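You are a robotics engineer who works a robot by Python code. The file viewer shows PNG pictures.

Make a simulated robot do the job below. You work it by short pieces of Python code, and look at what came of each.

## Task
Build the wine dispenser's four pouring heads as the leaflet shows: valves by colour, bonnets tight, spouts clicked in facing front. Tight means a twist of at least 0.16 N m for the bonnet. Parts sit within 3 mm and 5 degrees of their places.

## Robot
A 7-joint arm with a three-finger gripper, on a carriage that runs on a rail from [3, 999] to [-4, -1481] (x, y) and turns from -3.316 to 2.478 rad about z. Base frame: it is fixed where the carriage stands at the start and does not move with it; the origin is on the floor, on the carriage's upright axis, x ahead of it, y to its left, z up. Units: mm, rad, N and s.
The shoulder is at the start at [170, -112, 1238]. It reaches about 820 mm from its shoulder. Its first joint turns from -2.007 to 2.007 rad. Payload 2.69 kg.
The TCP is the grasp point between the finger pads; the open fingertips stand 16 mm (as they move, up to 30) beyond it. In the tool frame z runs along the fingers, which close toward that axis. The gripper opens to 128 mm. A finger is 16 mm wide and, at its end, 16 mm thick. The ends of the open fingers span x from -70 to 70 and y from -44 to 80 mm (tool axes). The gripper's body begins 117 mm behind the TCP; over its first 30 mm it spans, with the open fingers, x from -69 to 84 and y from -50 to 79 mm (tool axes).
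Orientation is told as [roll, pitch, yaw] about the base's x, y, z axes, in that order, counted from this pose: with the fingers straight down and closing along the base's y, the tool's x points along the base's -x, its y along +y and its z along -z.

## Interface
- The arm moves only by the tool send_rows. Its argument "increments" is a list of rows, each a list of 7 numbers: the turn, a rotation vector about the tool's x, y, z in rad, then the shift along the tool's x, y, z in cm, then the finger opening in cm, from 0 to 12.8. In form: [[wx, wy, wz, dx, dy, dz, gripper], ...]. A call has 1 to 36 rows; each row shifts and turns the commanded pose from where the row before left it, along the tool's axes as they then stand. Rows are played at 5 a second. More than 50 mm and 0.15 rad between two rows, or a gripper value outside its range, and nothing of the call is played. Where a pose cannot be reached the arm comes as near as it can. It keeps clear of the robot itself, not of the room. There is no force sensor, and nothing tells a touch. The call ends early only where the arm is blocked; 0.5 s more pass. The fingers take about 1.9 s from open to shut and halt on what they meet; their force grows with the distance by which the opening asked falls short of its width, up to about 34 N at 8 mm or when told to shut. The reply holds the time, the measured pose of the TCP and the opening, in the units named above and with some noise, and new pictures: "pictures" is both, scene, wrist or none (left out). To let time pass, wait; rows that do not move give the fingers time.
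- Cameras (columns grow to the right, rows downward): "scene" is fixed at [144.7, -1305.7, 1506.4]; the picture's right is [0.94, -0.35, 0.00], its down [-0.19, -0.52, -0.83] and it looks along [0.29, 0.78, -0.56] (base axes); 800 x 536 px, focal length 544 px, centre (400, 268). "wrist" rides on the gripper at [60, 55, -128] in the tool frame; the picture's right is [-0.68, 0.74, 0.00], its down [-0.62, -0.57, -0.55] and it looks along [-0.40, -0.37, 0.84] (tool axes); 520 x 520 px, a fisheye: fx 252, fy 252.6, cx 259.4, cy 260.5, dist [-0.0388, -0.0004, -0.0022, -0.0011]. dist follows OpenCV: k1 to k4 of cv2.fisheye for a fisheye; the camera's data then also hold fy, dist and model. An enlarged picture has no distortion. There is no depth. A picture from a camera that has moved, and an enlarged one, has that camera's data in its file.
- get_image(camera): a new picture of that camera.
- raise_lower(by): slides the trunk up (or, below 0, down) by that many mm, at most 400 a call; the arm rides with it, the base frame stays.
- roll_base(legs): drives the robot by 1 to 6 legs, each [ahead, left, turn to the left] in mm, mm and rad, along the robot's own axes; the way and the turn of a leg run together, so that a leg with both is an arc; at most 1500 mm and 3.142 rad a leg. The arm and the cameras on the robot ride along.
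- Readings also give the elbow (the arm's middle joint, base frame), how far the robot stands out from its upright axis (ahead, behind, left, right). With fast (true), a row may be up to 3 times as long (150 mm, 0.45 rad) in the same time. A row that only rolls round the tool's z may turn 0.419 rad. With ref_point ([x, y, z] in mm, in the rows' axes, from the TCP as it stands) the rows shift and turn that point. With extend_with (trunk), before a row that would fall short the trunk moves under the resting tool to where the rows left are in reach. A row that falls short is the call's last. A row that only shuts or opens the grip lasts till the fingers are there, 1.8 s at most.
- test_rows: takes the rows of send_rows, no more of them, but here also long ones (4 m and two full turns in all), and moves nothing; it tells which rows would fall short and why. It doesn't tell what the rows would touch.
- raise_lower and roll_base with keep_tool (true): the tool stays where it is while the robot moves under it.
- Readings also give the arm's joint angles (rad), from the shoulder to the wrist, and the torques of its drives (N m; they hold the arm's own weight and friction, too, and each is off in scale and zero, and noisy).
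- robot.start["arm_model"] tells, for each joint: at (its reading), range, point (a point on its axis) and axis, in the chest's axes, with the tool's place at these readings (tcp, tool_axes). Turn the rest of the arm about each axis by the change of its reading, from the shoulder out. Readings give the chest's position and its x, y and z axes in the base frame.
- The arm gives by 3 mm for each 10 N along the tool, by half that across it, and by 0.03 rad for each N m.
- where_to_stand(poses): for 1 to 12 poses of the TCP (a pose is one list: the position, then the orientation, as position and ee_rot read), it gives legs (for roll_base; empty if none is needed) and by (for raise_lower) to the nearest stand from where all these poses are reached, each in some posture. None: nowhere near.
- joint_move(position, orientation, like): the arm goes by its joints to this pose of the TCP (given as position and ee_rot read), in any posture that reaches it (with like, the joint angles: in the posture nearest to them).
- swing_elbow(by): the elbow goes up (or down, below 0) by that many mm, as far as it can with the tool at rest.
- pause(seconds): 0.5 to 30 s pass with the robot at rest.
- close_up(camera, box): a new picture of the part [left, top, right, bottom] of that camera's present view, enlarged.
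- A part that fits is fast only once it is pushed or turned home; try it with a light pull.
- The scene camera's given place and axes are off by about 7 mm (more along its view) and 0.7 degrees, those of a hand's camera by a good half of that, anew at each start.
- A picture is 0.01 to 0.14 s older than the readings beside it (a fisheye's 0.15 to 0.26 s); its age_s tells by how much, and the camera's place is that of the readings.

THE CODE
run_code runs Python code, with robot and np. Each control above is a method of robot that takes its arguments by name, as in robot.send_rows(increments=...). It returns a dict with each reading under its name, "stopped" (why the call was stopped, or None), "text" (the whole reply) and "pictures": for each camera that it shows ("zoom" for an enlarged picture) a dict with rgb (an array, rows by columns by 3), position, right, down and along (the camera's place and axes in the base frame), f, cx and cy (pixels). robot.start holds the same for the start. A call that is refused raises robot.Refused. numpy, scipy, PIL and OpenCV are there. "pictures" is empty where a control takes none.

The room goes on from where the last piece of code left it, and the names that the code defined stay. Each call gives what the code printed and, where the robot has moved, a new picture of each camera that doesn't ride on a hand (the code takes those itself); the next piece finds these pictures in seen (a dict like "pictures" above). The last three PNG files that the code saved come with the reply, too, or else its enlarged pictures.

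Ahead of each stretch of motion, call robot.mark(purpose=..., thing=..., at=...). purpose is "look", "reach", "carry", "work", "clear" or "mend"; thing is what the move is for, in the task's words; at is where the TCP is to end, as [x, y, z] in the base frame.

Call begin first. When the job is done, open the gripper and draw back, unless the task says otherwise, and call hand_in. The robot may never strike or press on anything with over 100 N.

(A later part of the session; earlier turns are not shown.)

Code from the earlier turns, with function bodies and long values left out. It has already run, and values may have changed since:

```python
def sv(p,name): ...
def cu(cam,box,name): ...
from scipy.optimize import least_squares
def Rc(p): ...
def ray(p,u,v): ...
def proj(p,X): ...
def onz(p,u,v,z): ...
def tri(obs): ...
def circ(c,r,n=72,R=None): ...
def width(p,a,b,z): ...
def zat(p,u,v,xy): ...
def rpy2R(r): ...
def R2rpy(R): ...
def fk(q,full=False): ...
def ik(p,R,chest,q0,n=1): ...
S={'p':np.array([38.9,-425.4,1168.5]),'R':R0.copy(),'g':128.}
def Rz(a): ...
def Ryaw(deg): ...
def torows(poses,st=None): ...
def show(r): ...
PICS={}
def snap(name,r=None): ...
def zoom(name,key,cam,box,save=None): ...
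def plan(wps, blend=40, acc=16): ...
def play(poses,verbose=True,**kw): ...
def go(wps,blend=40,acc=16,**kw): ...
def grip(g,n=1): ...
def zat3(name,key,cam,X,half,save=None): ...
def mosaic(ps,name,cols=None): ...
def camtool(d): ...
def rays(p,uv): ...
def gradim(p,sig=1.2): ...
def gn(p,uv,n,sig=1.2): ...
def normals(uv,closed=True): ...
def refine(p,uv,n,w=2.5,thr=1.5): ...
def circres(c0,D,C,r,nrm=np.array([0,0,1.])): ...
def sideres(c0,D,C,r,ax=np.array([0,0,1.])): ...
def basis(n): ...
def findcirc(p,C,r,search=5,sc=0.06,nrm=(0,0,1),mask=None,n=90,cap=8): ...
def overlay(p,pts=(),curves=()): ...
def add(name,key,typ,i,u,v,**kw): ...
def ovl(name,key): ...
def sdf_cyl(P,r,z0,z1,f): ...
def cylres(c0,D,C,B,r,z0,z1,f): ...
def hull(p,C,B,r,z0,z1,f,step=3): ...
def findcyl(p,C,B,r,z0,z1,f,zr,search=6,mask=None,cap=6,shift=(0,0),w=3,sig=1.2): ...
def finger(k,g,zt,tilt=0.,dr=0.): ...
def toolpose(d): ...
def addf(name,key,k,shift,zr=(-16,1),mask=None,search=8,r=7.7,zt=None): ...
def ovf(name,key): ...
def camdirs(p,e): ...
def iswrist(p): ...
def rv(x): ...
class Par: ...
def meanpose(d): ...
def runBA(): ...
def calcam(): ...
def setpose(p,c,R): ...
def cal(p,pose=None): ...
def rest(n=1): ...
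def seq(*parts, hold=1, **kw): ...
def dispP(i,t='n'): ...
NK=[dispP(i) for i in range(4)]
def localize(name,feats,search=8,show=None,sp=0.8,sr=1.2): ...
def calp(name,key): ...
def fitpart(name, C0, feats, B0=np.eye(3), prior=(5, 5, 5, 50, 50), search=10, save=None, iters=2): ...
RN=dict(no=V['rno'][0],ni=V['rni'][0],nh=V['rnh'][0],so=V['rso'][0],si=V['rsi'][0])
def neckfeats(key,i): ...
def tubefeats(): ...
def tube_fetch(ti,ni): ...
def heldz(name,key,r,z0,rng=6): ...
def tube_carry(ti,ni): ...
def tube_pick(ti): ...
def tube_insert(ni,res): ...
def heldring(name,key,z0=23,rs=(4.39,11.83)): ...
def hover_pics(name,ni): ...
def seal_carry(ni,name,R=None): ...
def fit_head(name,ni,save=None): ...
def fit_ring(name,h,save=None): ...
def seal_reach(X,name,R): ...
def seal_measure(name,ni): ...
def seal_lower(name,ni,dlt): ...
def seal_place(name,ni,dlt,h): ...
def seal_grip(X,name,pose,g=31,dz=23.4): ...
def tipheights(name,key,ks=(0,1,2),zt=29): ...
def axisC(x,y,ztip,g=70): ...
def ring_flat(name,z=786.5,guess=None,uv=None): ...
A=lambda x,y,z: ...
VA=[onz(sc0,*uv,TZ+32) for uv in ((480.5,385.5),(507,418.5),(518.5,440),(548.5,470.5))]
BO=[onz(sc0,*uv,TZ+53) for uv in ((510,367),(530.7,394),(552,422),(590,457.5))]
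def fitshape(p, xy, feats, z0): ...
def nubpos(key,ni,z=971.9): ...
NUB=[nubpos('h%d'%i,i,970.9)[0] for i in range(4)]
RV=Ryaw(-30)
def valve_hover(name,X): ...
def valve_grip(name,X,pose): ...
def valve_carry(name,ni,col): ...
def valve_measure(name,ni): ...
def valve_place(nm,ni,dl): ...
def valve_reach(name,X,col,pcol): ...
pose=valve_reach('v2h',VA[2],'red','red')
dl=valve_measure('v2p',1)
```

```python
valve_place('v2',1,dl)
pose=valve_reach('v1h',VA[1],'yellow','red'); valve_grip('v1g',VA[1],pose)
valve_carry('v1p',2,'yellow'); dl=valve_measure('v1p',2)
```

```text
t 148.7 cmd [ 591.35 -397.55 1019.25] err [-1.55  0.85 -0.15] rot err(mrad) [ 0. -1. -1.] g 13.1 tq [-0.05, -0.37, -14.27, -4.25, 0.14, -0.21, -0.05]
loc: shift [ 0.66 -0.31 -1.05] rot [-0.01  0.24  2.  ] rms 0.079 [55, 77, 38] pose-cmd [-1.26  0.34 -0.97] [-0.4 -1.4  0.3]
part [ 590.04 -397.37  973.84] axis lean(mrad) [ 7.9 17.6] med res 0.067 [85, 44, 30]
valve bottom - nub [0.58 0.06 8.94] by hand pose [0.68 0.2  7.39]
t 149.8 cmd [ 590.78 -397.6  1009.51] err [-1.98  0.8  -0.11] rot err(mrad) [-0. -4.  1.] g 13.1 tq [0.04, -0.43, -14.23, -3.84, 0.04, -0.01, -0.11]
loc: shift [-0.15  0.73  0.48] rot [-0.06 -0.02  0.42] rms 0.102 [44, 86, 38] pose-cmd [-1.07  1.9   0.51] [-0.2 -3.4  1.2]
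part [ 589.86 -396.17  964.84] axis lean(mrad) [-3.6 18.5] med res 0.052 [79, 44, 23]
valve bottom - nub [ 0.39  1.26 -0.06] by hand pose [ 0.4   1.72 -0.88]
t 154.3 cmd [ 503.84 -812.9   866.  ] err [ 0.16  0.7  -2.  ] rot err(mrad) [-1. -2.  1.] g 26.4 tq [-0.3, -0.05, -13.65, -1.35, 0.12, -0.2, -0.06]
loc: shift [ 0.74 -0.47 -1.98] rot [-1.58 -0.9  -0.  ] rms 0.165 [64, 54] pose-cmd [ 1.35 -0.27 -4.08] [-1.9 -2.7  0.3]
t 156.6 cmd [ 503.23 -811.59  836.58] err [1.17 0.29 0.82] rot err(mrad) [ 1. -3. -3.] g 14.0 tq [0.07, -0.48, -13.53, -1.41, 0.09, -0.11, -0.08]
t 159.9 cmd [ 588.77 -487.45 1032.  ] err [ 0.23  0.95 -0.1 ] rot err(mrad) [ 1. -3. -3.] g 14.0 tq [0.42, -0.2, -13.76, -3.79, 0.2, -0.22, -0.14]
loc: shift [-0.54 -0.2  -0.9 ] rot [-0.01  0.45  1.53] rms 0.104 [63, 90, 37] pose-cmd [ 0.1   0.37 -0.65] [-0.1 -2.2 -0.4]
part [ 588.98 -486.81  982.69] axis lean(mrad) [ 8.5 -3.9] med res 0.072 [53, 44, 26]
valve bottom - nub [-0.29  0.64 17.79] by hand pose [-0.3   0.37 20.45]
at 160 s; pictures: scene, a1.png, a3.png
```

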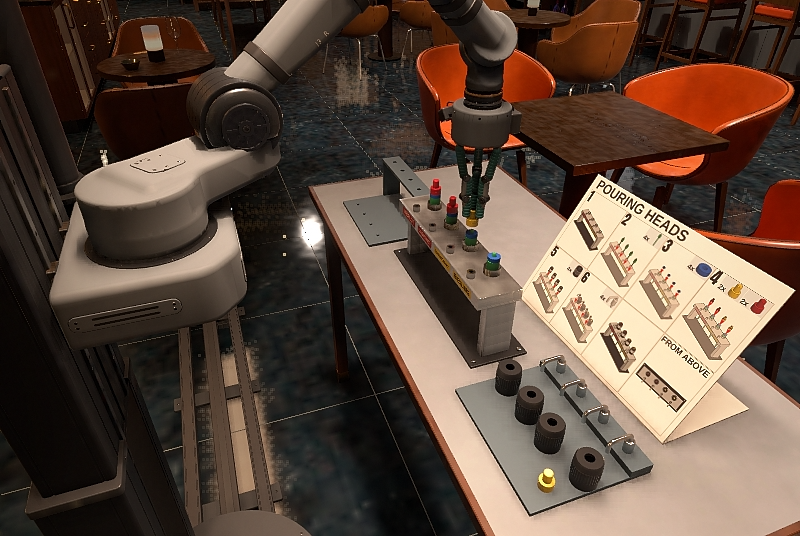

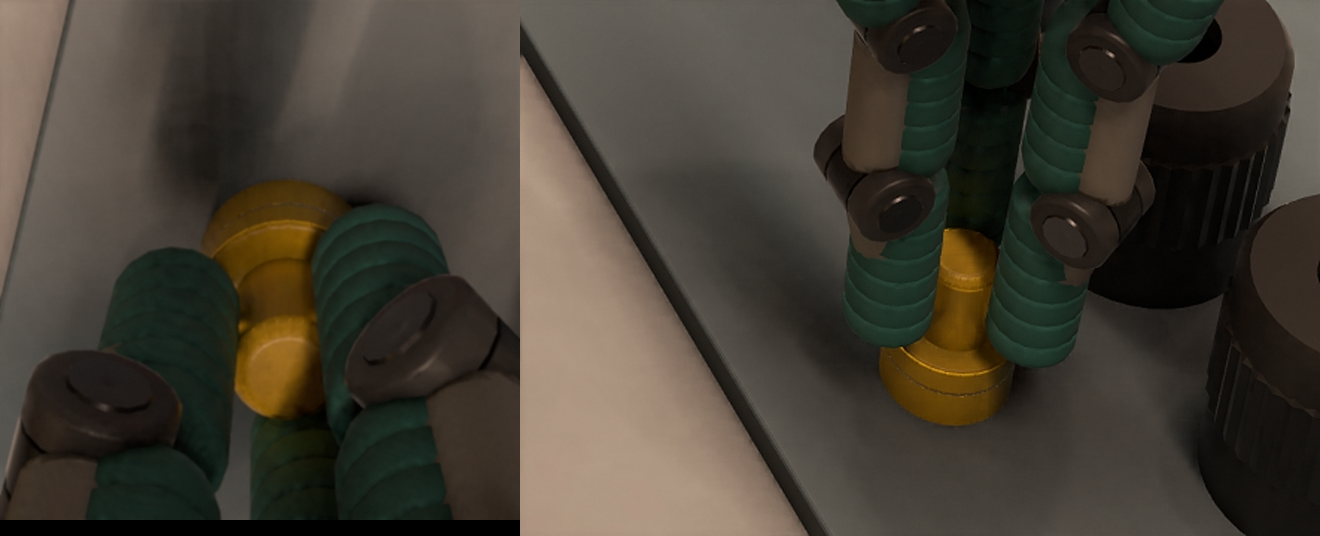

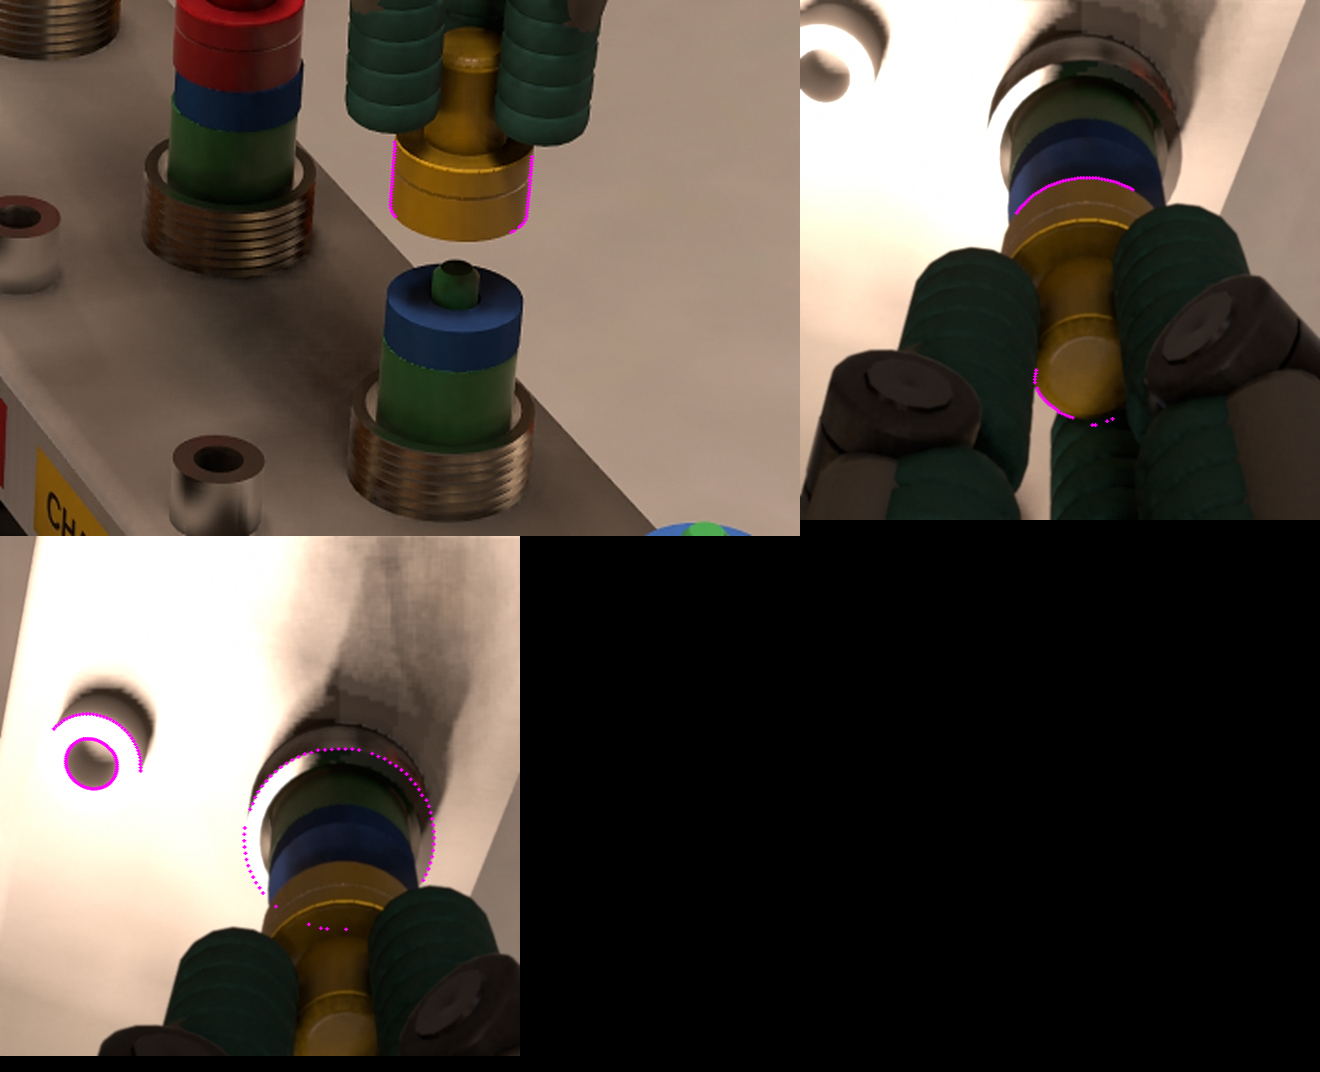

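```python
HD={'v':50.}
def valve_measure(name,ni):
    pose=localize(name,[('wn',NK[ni],RN['no']),('wn',dispP(ni,'s'),RN['si']),('wn',dispP(ni,'s'),RN['so'])],search=10)
    C0=pose[0]+pose[1]@[0,0,HD['v']]
    C,B=fitpart(name,C0,[('sc','cyl',(11.95,0,14,.4),(-1,11)),('wf','cyl',(11.95,0,14,.4),(-1,.3),{'mask':lambda uv:(uv[:,0]<335)&(uv[:,0]>215)}),('wf','cyl',(6.95,0,32,1.5),(30,33),{'mask':lambda uv:(uv[:,0]<315)})],prior=(1.5,1.5,1.5,6,6),search=10,save='a3.png')
    dl=C-np.r_[NUB[ni],964.9]; print('valve bottom - nub',dl,'by hand pose',C0-np.r_[NUB[ni],964.9]); return dl
dl=valve_measure('v1p',2); assert 15<dl[2]<18
valve_place('v1',2,dl)
```

```text
loc: shift [-0.54 -0.2  -0.9 ] rot [-0.01  0.45  1.53] rms 0.104 [63, 90, 37] pose-cmd [ 0.1   0.37 -0.65] [-0.1 -2.2 -0.4]
part [ 589.02 -486.91  982.53] axis lean(mrad) [-2.1  3.4] med res 0.037 [93, 44, 27]
valve bottom - nub [-0.25  0.55 17.63] by hand pose [-0.29  0.37 16.45]
t 161.2 cmd [ 589.01 -488.   1013.57] err [-0.71  1.5   1.23] rot err(mrad) [-0. -4. -3.] g 14.0 tq [0.04, -0.14, -12.08, -2.66, 0.13, -0.21, -0.1]
loc: shift [ 0.52 -0.8  -0.57] rot [0.16 0.1  1.33] rms 0.133 [58, 90, 69] pose-cmd [-0.07  0.62  0.3 ] [ 1.8 -2.6 -1.3]
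part [ 589.14 -487.24  964.78] axis lean(mrad) [-8.4  3.5] med res 0.037 [91, 45, 27]
valve bottom - nub [-0.13  0.21 -0.12] by hand pose [-0.19  0.16 -1.03]
at 161 s; pictures: scene, a3.png
```

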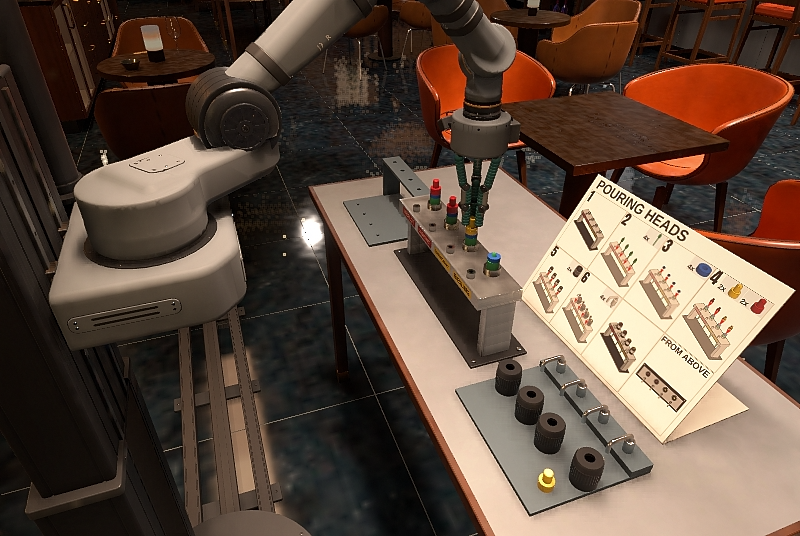

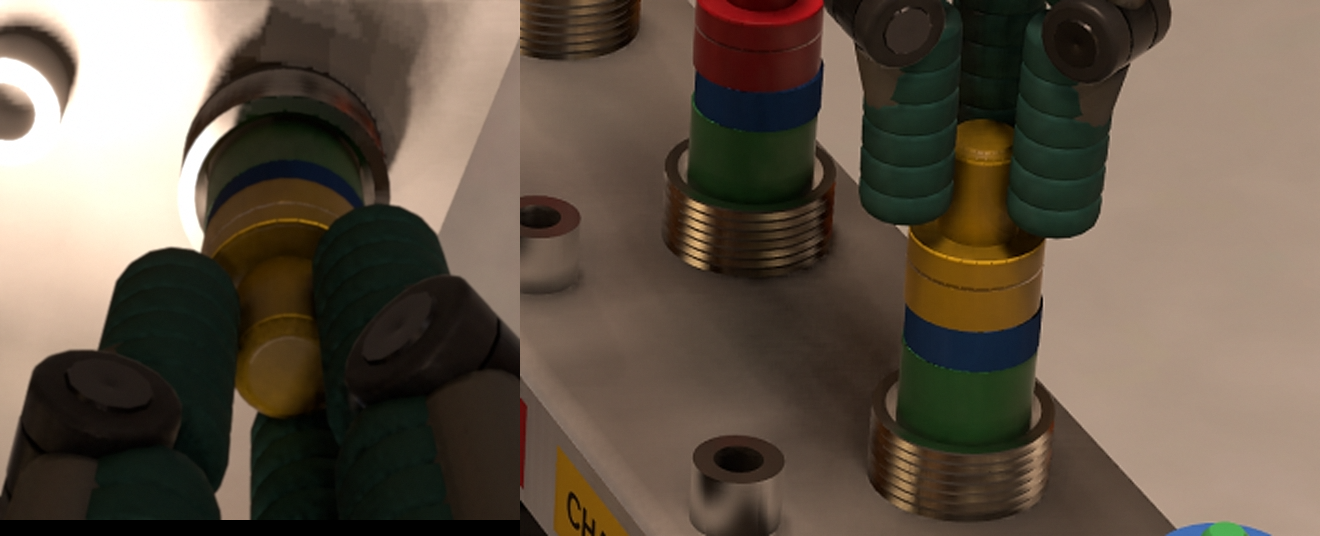

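```python
def valve_hover(name,X):
    d=snap(name); zat3(name,'w','wrist',X+[0,0,14],42); zat3(name,'sc','scene',X+[0,0,30],30)
    pose=localize(name,[('w',X+[0,0,13.9],11.75,{'search':14})])
    mosaic([overlay(d['w'],[e for _,e in d['locE']]),d['sc']],'a1.png'); return (np.r_[pose[0][:2],S['p'][2]-0.2],pose[1])
HD['v']=45.3
pose=valve_reach('v3h',VA[3],'yellow','yellow'); valve_grip('v3g',VA[3],pose)
valve_carry('v3p',3,'yellow'); dl=valve_measure('v3p',3)
```

```text
t 165.7 cmd [ 511.61 -917.89  866.  ] err [-0.91  1.59 -0.7 ] rot err(mrad) [-0. -4. -3.] g 25.9 tq [-0.07, -0.18, -14.21, -2.47, 0.15, -0.19, -0.06]
loc: shift [ 0.44 -1.67 -2.46] rot [ 0.01 -0.07 -0.  ] rms 0.065 [63] pose-cmd [ 0.84  0.2  -2.84] [ 0.  -4.4 -3. ]
t 168.1 cmd [ 511.47 -917.09  832.7 ] err [ 0.93  1.59 -1.  ] rot err(mrad) [-0. -4. -3.] g 12.9 tq [0.14, -0.55, -14.62, -2.34, 0.11, -0.11, -0.06]
t 171.4 cmd [ 589.09 -577.49 1032.  ] err [-0.59  1.99  0.2 ] rot err(mrad) [-0. -4. -3.] g 12.9 tq [0.42, -0.36, -13.38, -3.57, 0.21, -0.12, -0.14]
loc: shift [ 1.   -0.42 -0.04] rot [-0.1   0.26  2.01] rms 0.134 [59, 90, 36] pose-cmd [ 0.36  1.52 -0.44] [ 0.3 -3.6 -0.8]
part [ 589.33 -576.33  985.98] axis lean(mrad) [2.1 3. ] med res 0.084 [95, 44, 25]
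valve bottom - nub [-0.26  1.15 21.08] by hand pose [ 0.02  1.53 21.36]
at 171 s; pictures: scene, a1.png, a3.png
```

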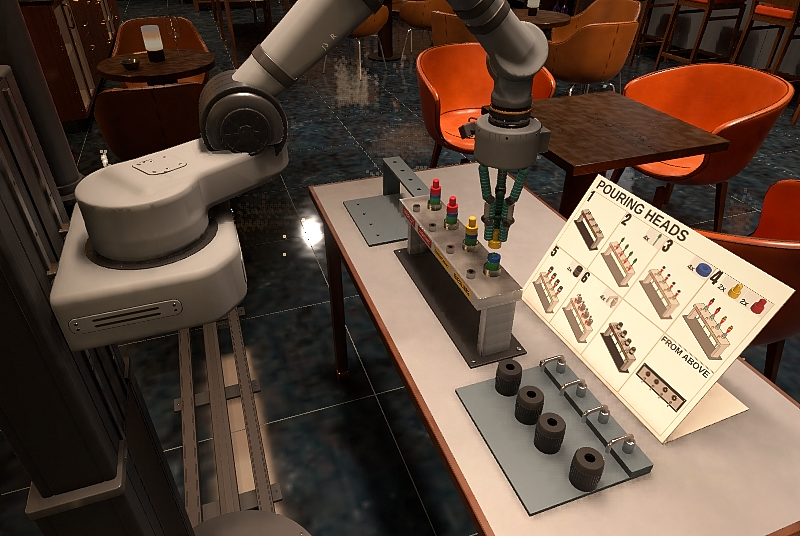

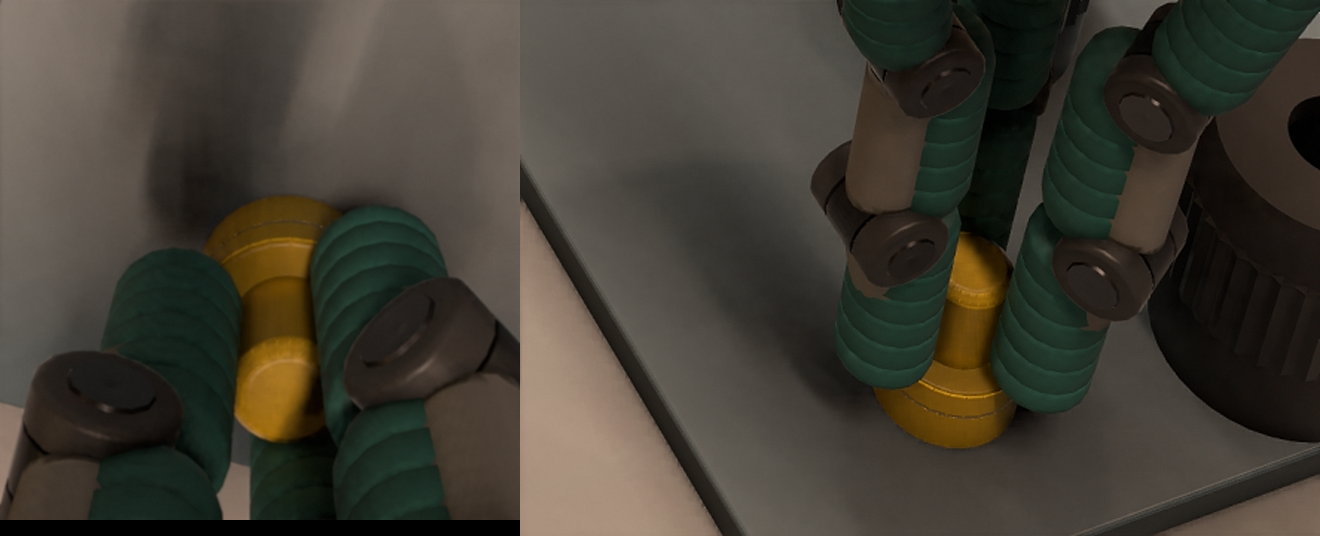

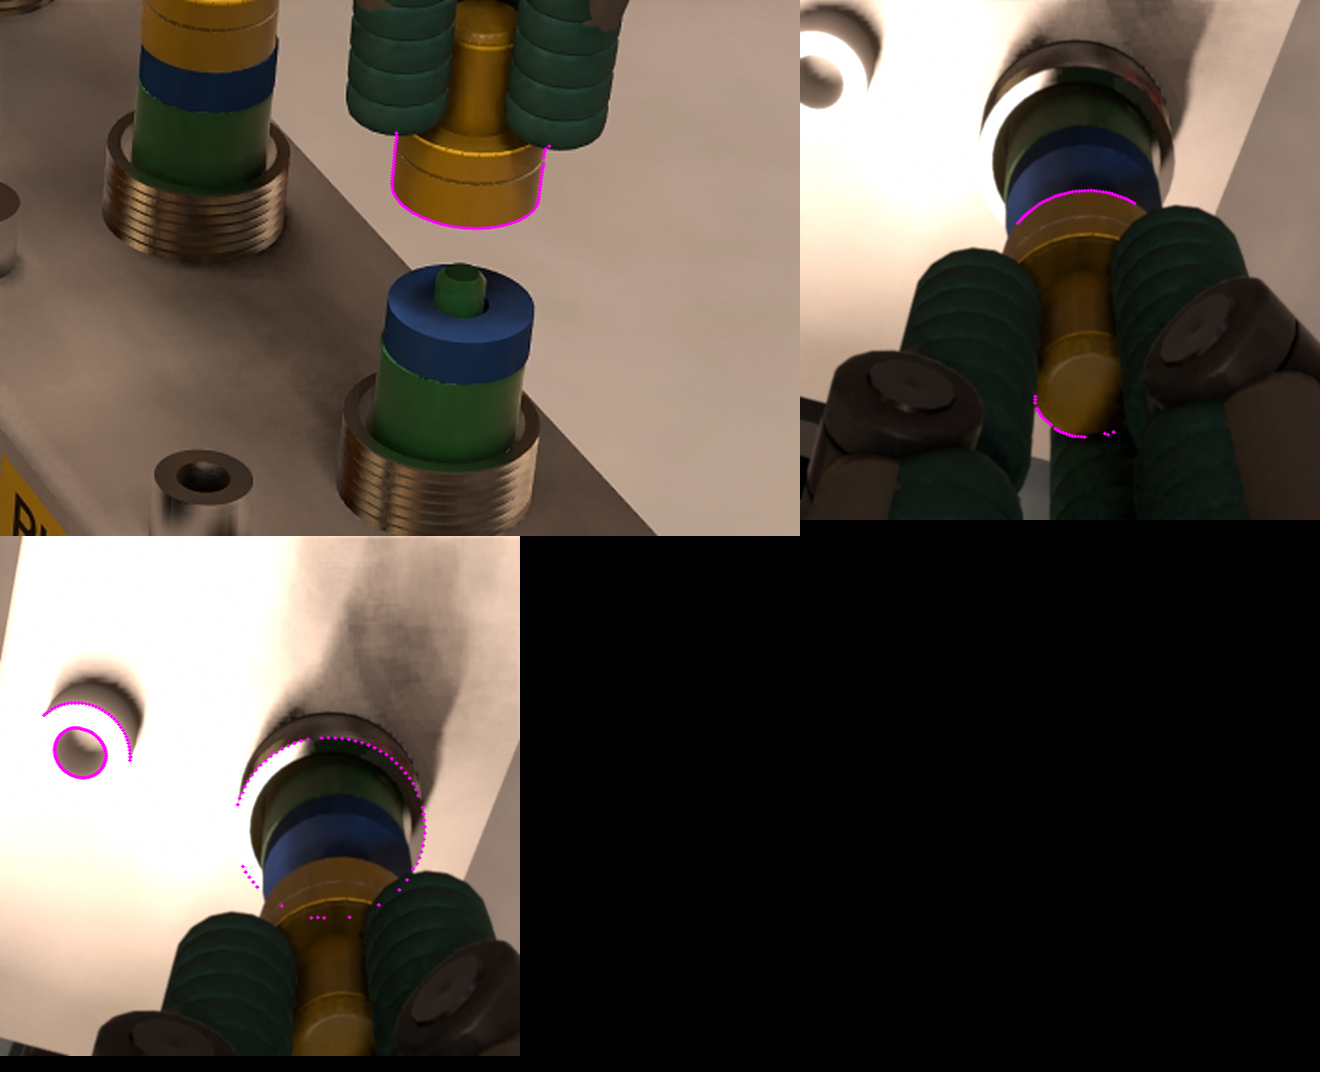

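```python
valve_place('v3',3,dl)
def YAW(R): return np.degrees(R2rpy(R)[2])
p=S['p'].copy(); X=BO[0]
robot.mark(purpose='clear',thing='yellow valve',at=[p[0],p[1],1045])
seq(('g',26),hold=0,verbose=False)
robot.mark(purpose='reach',thing='bonnet',at=[X[0],X[1],837])
r=seq(('m',[([p[0],p[1],1052],None,28),([X[0]+5,X[1]+10,1030],Ryaw(35),52),([X[0]-.8,X[1]-1,930],Ryaw(80),56),([X[0]-.8,X[1]-1,885],Ryaw(90),56)],[12,60,25]),hold=2); show(r)
def bon_hover(name,X):
    d=snap(name); zat3(name,'w','wrist',X+[0,0,45],55); zat3(name,'sc','scene',X+[0,0,45],40)
    pose=localize(name,[('w',X+[0,0,50.6],7.72,{'search':16}),('w',X+[0,0,50.6],19.0,{'search':12})])
    mosaic([overlay(d['w'],[e for _,e in d['locE']]),d['sc']],'a1.png'); return pose
pose=bon_hover('b0h',X)
sv(PICS['b0h']['wrist'],'a2.png')
```

```text
t 172.3 cmd [ 589.35 -578.64 1019.92] err [-0.85  1.24 -0.62] rot err(mrad) [-0. -4. -3.] g 12.9 tq [0.01, -0.54, -13.45, -3.54, 0.11, -0.14, -0.08]
loc: shift [ 0.24 -0.46 -0.55] rot [0.02 0.37 2.79] rms 0.105 [61, 90, 37] pose-cmd [-0.93  1.44 -1.14] [ 0.2 -3.8  0.9]
part [ 588.7  -577.3   973.56] axis lean(mrad) [-2.3 -2.1] med res 0.036 [95, 44, 24]
valve bottom - nub [-0.9   0.18  8.66] by hand pose [-1.    0.3   8.58]
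t 173.4 cmd [ 590.25 -578.82 1010.45] err [-0.45  2.12  0.85] rot err(mrad) [ 1. -3. -3.] g 12.9 tq [0.38, -0.54, -12.97, -3.74, 0.03, -0.23, -0.11]
loc: shift [ 1.21 -0.45 -1.11] rot [0.09 0.04 1.11] rms 0.128 [56, 90, 50] pose-cmd [-0.16  1.14 -0.58] [ 1.3 -2.3 -1.1]
part [ 590.1  -577.77  964.8 ] axis lean(mrad) [-0.4  3.9] med res 0.029 [88, 44, 28]
valve bottom - nub [ 0.51 -0.29 -0.1 ] by hand pose [ 0.59 -0.14 -0.33]
t 178.5 cmd [ 554.31 -727.34  885.  ] err [-1.41  0.84  0.4 ] rot err(mrad) [-4. -6.  3.] g 55.7 tq [-0.35, -0.1, -13.35, -1.43, 0.05, -0.19, -0.05]
t 178.5 pos [552.9, -726.5, 885.4] rot [-0.006, 0.004, 1.574] g 55.7 stop None
  q [-0.124, 0.412, 1.012, 1.881, -0.084, 0.278, -1.916] tq [-0.35, -0.1, -13.35, -1.43, 0.05, -0.19, -0.05] chest [-1.9, -643.5, 1260.9]
loc: shift [ 1.91  0.05 -0.37] rot [ 0.03  0.03 -0.  ] rms 0.068 [90, 71] pose-cmd [ 1.44  0.81 -0.01] [-6.  -5.8  2.4]
at 179 s; pictures: scene, a3.png, a1.png, a2.png
```

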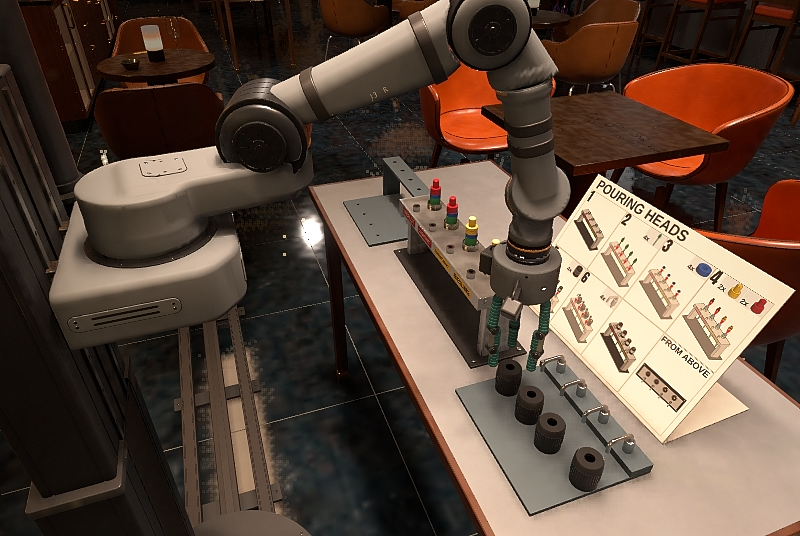

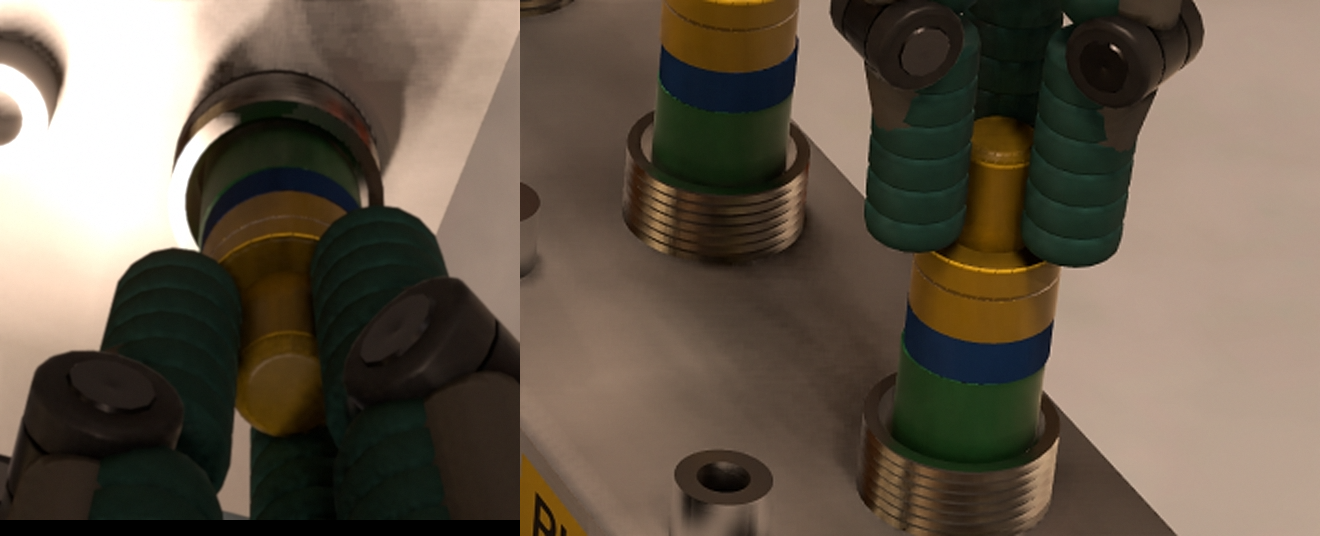

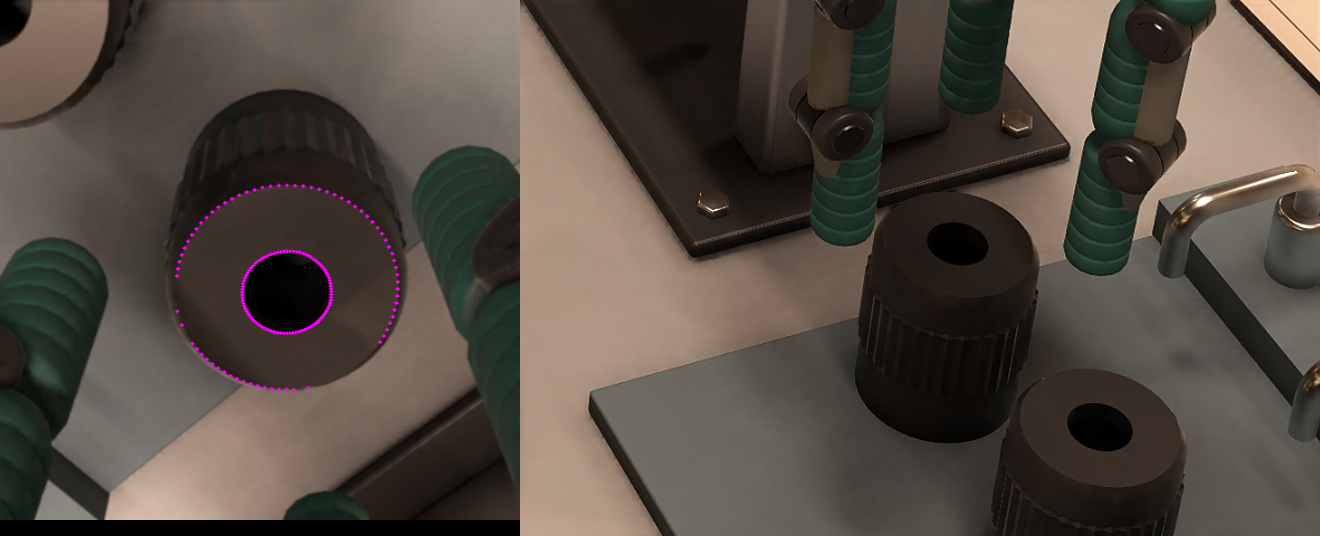

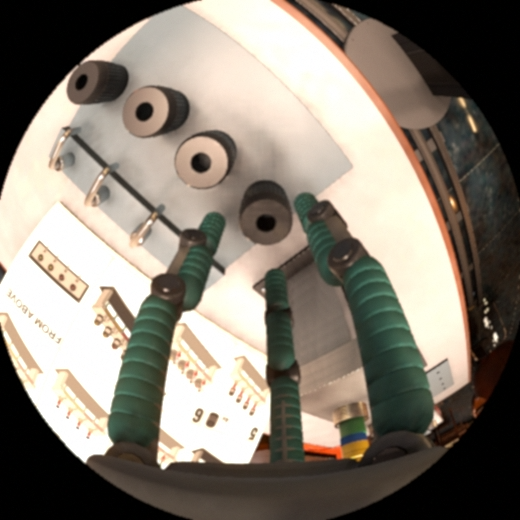

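```python
d=PICS['b0h']
zoom('b0h','sp0','wrist',[115,190,185,260]); zoom('b0h','sp1','wrist',[65,150,135,220]); zoom('b0h','sp2','wrist',[30,115,100,185]); zoom('b0h','lf','wrist',[20,235,100,315])
mosaic([d[k] for k in('sp0','sp1','sp2','lf')],'a2.png',2)
STEM={}
def stempos(ni):
    p=cal(zat3('sc','k%d'%ni,'scene',NK[ni]+[0,0,35],24)); X=np.r_[NK[ni][:2],964.9]
    e,_=findcyl(p,X,np.eye(3),6.95,0,31.6,1.5,(20,33),search=10); D=rays(p,e)
    s=least_squares(lambda x:cylres(p['position'],D,np.r_[x,964.9],np.eye(3),6.95,0,31.6,1.5),X[:2],loss='cauchy',f_scale=.15)
    print('stem',ni,s.x-NK[ni][:2],len(e),np.median(np.abs(s.fun))); STEM[ni]=s.x
for i in range(3): stempos(i)
def bon_grip(name,X,pose,g=39):
    off=pose[0]-S['p']; t=np.r_[X[:2],837]-off*[1,1,0]-(pose[1]@[0,0,15.])*[1,1,0]; assert np.linalg.norm(off)<5
    seq(('m',[(t+[0,0,28],None,54,20),(t,None,53,16)],5),('w',1),('g',g),hold=2)
    d=snap(name); zoom(name,'wf','wrist',[195,165,335,305]); zat3(name,'sc','scene',X+[0,0,45],40)
    h,im=heldring(name,'wf',0,(7.72,19.0)); mosaic([im,d['sc']],'a1.png'); return h
h=bon_grip('b0g',BO[0],pose)
```

```text
stem 0 [1.27 0.02] 61 0.058823335742303584
stem 1 [0.66 1.53] 65 0.039649130059181026
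stem 2 [0.2  0.71] 69 0.051704344710481465
t 180.9 cmd [ 553.58 -727.06  837.  ] err [-0.98  1.56  0.3 ] rot err(mrad) [-5. -6.  0.] g 41.8 tq [0.14, -0.51, -13.46, -1.29, 0.08, -0.07, -0.09]
held [ 0.16 -1.06 -0.96 -4.68 14.84] [90, 71]
at 181 s; pictures: scene, a2.png, a1.png
```

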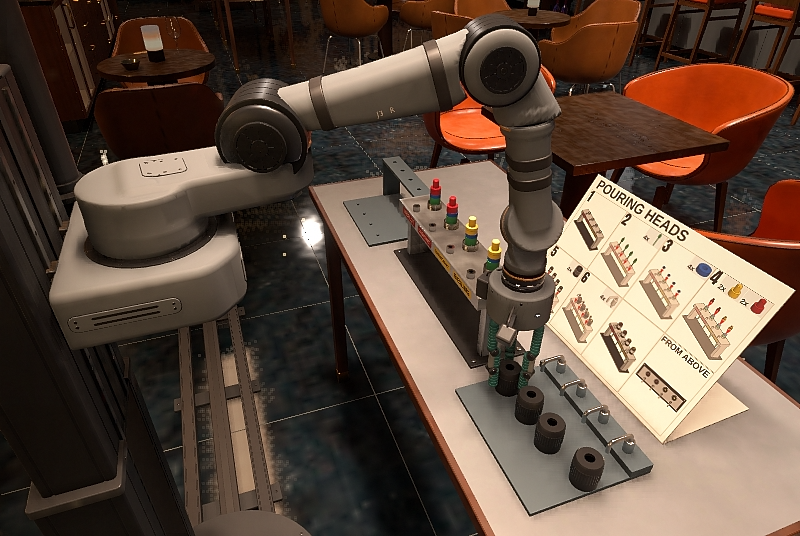

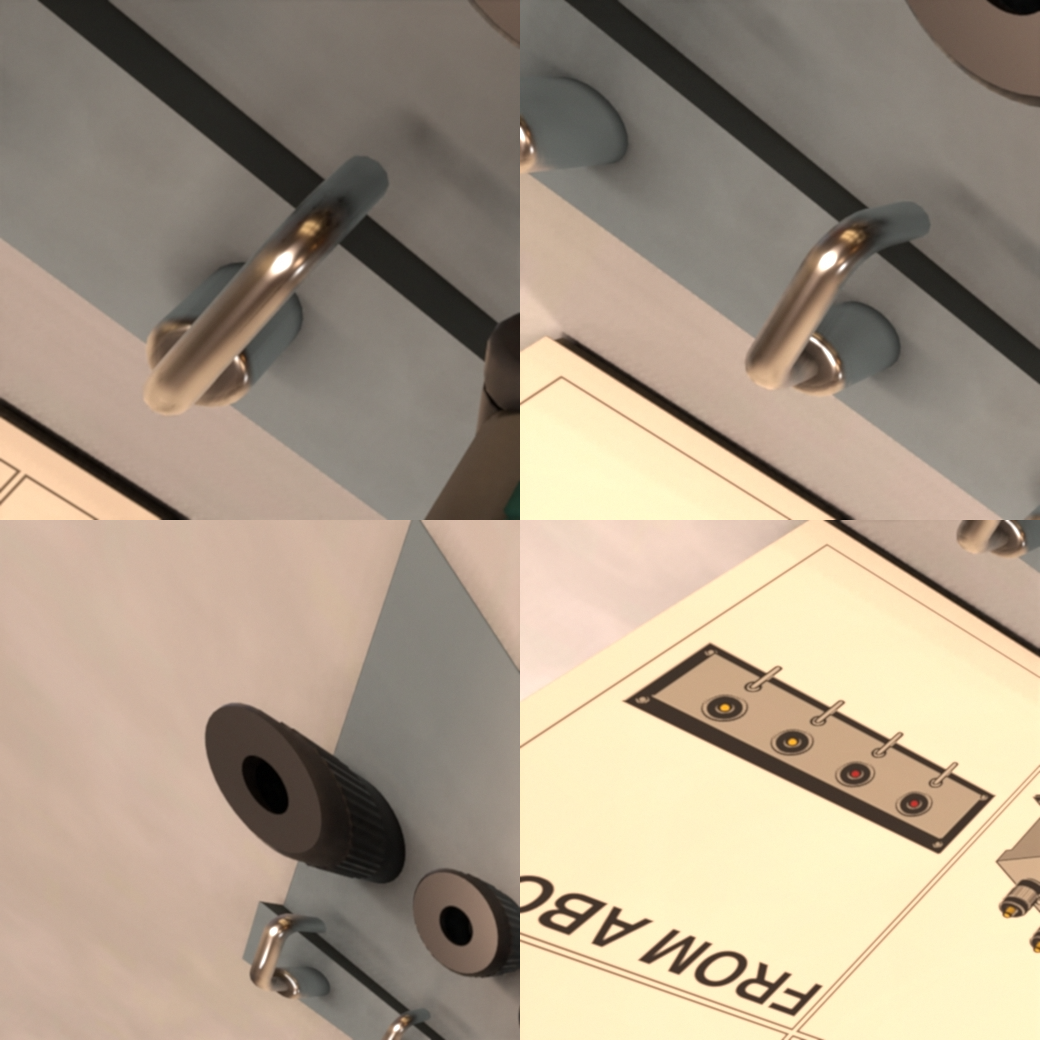

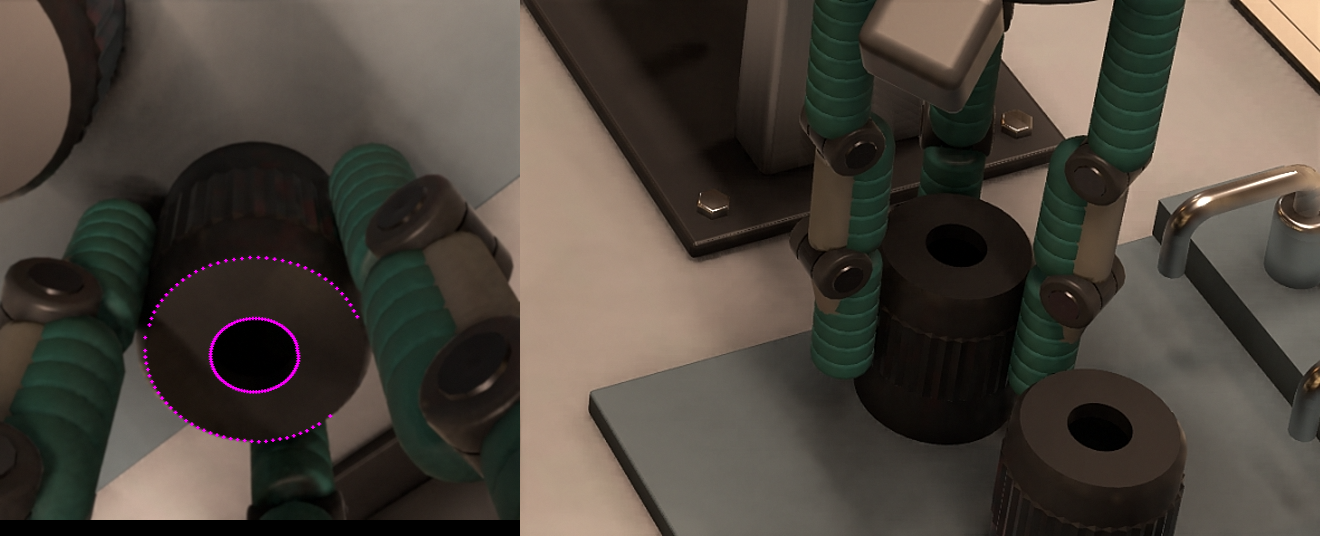

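```python
for n in ('v0s','v2s','v1s','v3s'): print(PICS[n]['q'])
Y0=[-30+np.degrees(PICS[n]['q'][6]+2.75) for n in ('v0s','v2s','v1s','v3s')]; print(Y0)
def bon_pics(name,ni):
    N=NK[ni]; d=snap(name)
    zat3(name,'sc','scene',N+[0,0,32],30); zoom(name,'wf','wrist',[195,165,335,305]); zat3(name,'wn','wrist',N+[-15,0,0],55); return d
def bon_carry(name,ni,y0,g=39):
    p=S['p'].copy(); N=NK[ni]; y=YAW(S['R']); robot.mark(purpose='carry',thing='bonnet',at=[N[0],N[1],990])
    wp=[([p[0],p[1],905],None,g),([p[0]+8,max(min(-700,N[1]-100),p[1]),1068],Ryaw(y+(y0-y)*.35),g),([N[0],N[1]-1,1068],Ryaw(y0),g),([N[0],N[1]-1,1012],None,g,18)]
    r=seq(('m',wp,[30,45,10]),hold=2); show(r)
    return bon_pics(name,ni)
d=bon_carry('b0p',0,Y0[0])
h,im=heldring('b0p','wf',-1,(7.72,19.0)); mosaic([im,d['wn'],d['sc']],'a1.png')
```

```text
[-0.75  0.24  0.99  1.15 -0.33  1.17  0.71]
[-0.72  0.39  0.86  1.45 -0.26  0.97  0.6 ]
[-0.65  0.5   0.77  1.62 -0.23  0.87  0.45]
[-0.55  0.59  0.74  1.7  -0.21  0.81  0.27]
[np.float64(168.24339711526483), np.float64(162.1700444868781), np.float64(153.28919866235034), np.float64(143.1478456885348)]
t 185.4 cmd [ 589.39 -308.05 1012.  ] err [-1.49  1.75 -0.4 ] rot err(mrad) [-2. -2.  3.] g 41.1 tq [0.35, -0.7, -16.14, -4.21, 0.14, -0.19, -0.05]
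t 185.4 pos [587.9, -306.3, 1011.6] rot [0.002, 0.002, 2.939] g 41.1 stop None
  q [-0.469, -0.133, 0.981, 1.175, -0.319, 1.155, -2.649] tq [0.35, -0.7, -16.14, -4.21, 0.14, -0.19, -0.05] chest [-2.2, -643.7, 1259.6]
held [ 0.29 -0.51 -1.16  0.78  5.93] [89, 66]
at 185 s; pictures: scene, a1.png
```

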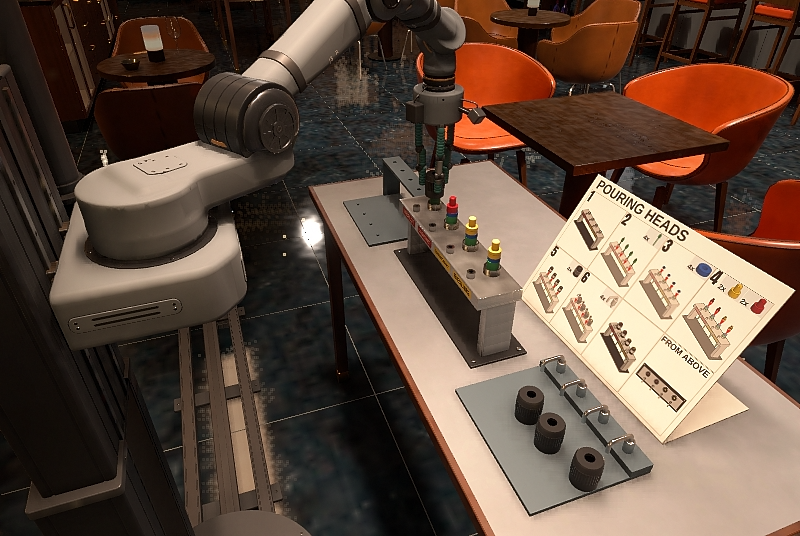

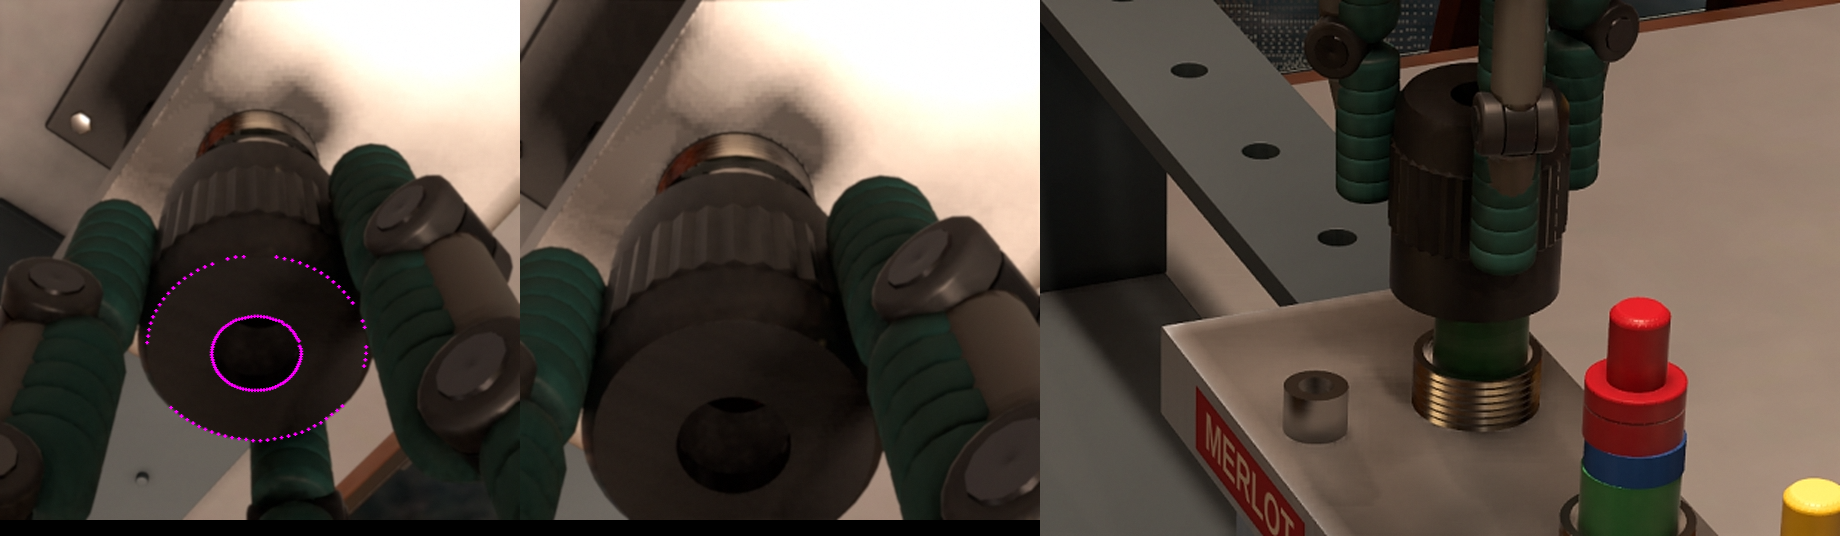

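```python
def bon_measure(name,ni,h,nb=None):
    d=PICS[name]; nb=nb if nb is not None else (ni+1 if ni<3 else ni-1)
    zat3(name,'ws','wrist',dispP(nb,'s'),30)
    feats=[('wf',NK[ni]-[0,0,14],RN['no'],{'mask':lambda uv,P:uv[:,1]<uv[:,1].min()+32,'n':200})]
    if ni<3: feats+=[('ws',dispP(nb,'s'),RN['si']),('ws',dispP(nb,'s'),RN['so'])]
    pose=localize(name,feats,search=9)
    C0=pose[0]+pose[1]@(h[:3]+[0,0,50.6])
    C,B=fitpart(name,C0,[('sc','cyl',(21.03,0,50,.3),(-1,11)),('wf','circ',(7.72,50.6)),('wf','circ',(19.,50.6)),('wf','cyl',(21.03,0,50,.3),(-1,.2),{'mask':lambda uv:uv[:,1]<uv[:,1].min()+28})],prior=(1.5,1.5,1.5,6,6),search=6,save='a3.png')
    print('bottom - neck',C-NK[ni],'top - neck',C+B[:,2]*50.6-NK[ni],'by hand pose',C0-NK[ni],'stem',STEM[ni]-NK[ni][:2]); return C-NK[ni],B
stempos(3)
dl,B=bon_measure('b0p',0,h)
```

```text
stem 3 [1.49 0.17] 73 0.06467845504369629
loc: shift [ 0.77  0.76 -0.38] rot [ 0.31 -0.24  0.13] rms 0.057 [65, 86, 87] pose-cmd [-0.42  2.61 -1.41] [-2.2 -2.9  2.8]
part [ 588.86 -304.67  960.21] axis lean(mrad) [2.9 2.6] med res 0.057 [94, 89, 65, 44]
bottom - neck [-0.53  2.38 17.3 ] top - neck [-0.38  2.51 67.9 ] by hand pose [ 0.11  1.94 18.25] stem [1.27 0.02]
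at 185 s; pictures: a3.png
```

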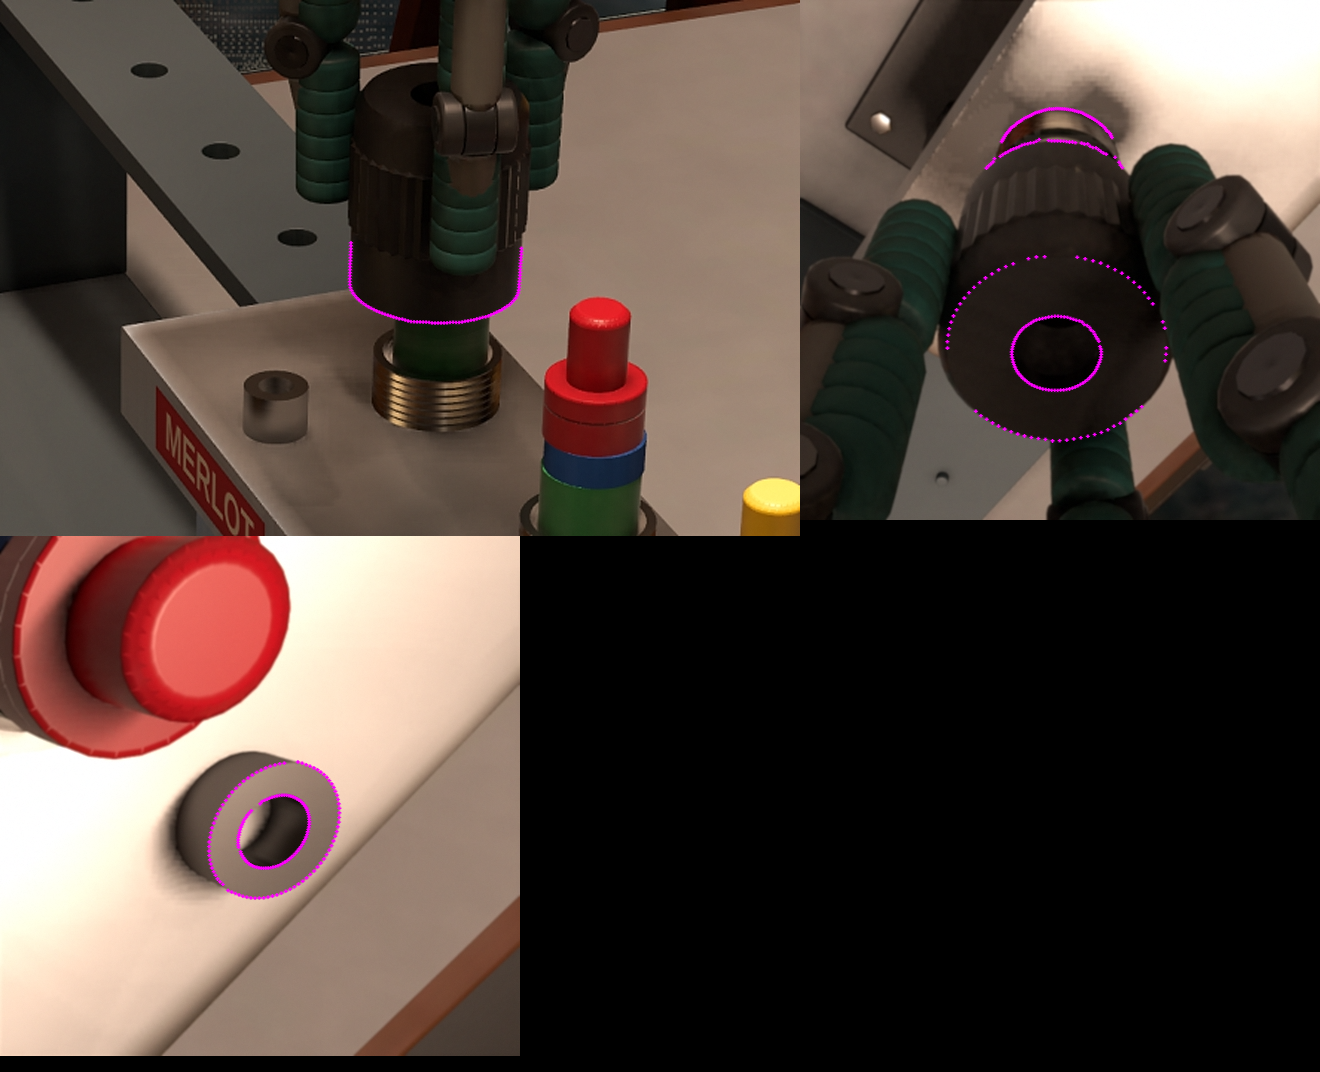

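```python
dl=np.array([-0.3,2.2,17.6]); st=(STEM[0]-NK[0][:2])*0.7
a=S['p'][:2]-dl[:2]+st; z=S['p'][2]
seq(('m',[([*a,z-7],None,39,7),([*a,z-(dl[2]-3)],None,39,4)],2),hold=2)
d=bon_pics('b0q',0); h2,im=heldring('b0q','wf',-1,(7.72,19.0)); dl,B=bon_measure('b0q',0,h)
```

```text
t 186.7 cmd [ 590.58 -310.24  997.4 ] err [-1.28  0.94  0.  ] rot err(mrad) [-0. -2.  1.] g 41.1 tq [0.15, -0.55, -16.15, -4.23, 0.04, -0.17, -0.11]
held [ 0.22 -0.55 -0.98 -0.95  6.2 ] [90, 67]
loc: shift [-0.29  0.9  -2.38] rot [0.45 0.17 4.54] rms 0.429 [50, 88, 88] pose-cmd [-2.12  1.7  -2.26] [-1.2 -2.9  6. ]
part [ 589.56 -307.96  946.38] axis lean(mrad) [-9.2 -8.6] med res 0.121 [91, 90, 58, 49]
bottom - neck [ 0.17 -0.91  3.48] top - neck [-0.29 -1.34 54.08] by hand pose [-0.39 -1.1   2.8 ] stem [1.27 0.02]
at 187 s; pictures: scene, a3.png
```

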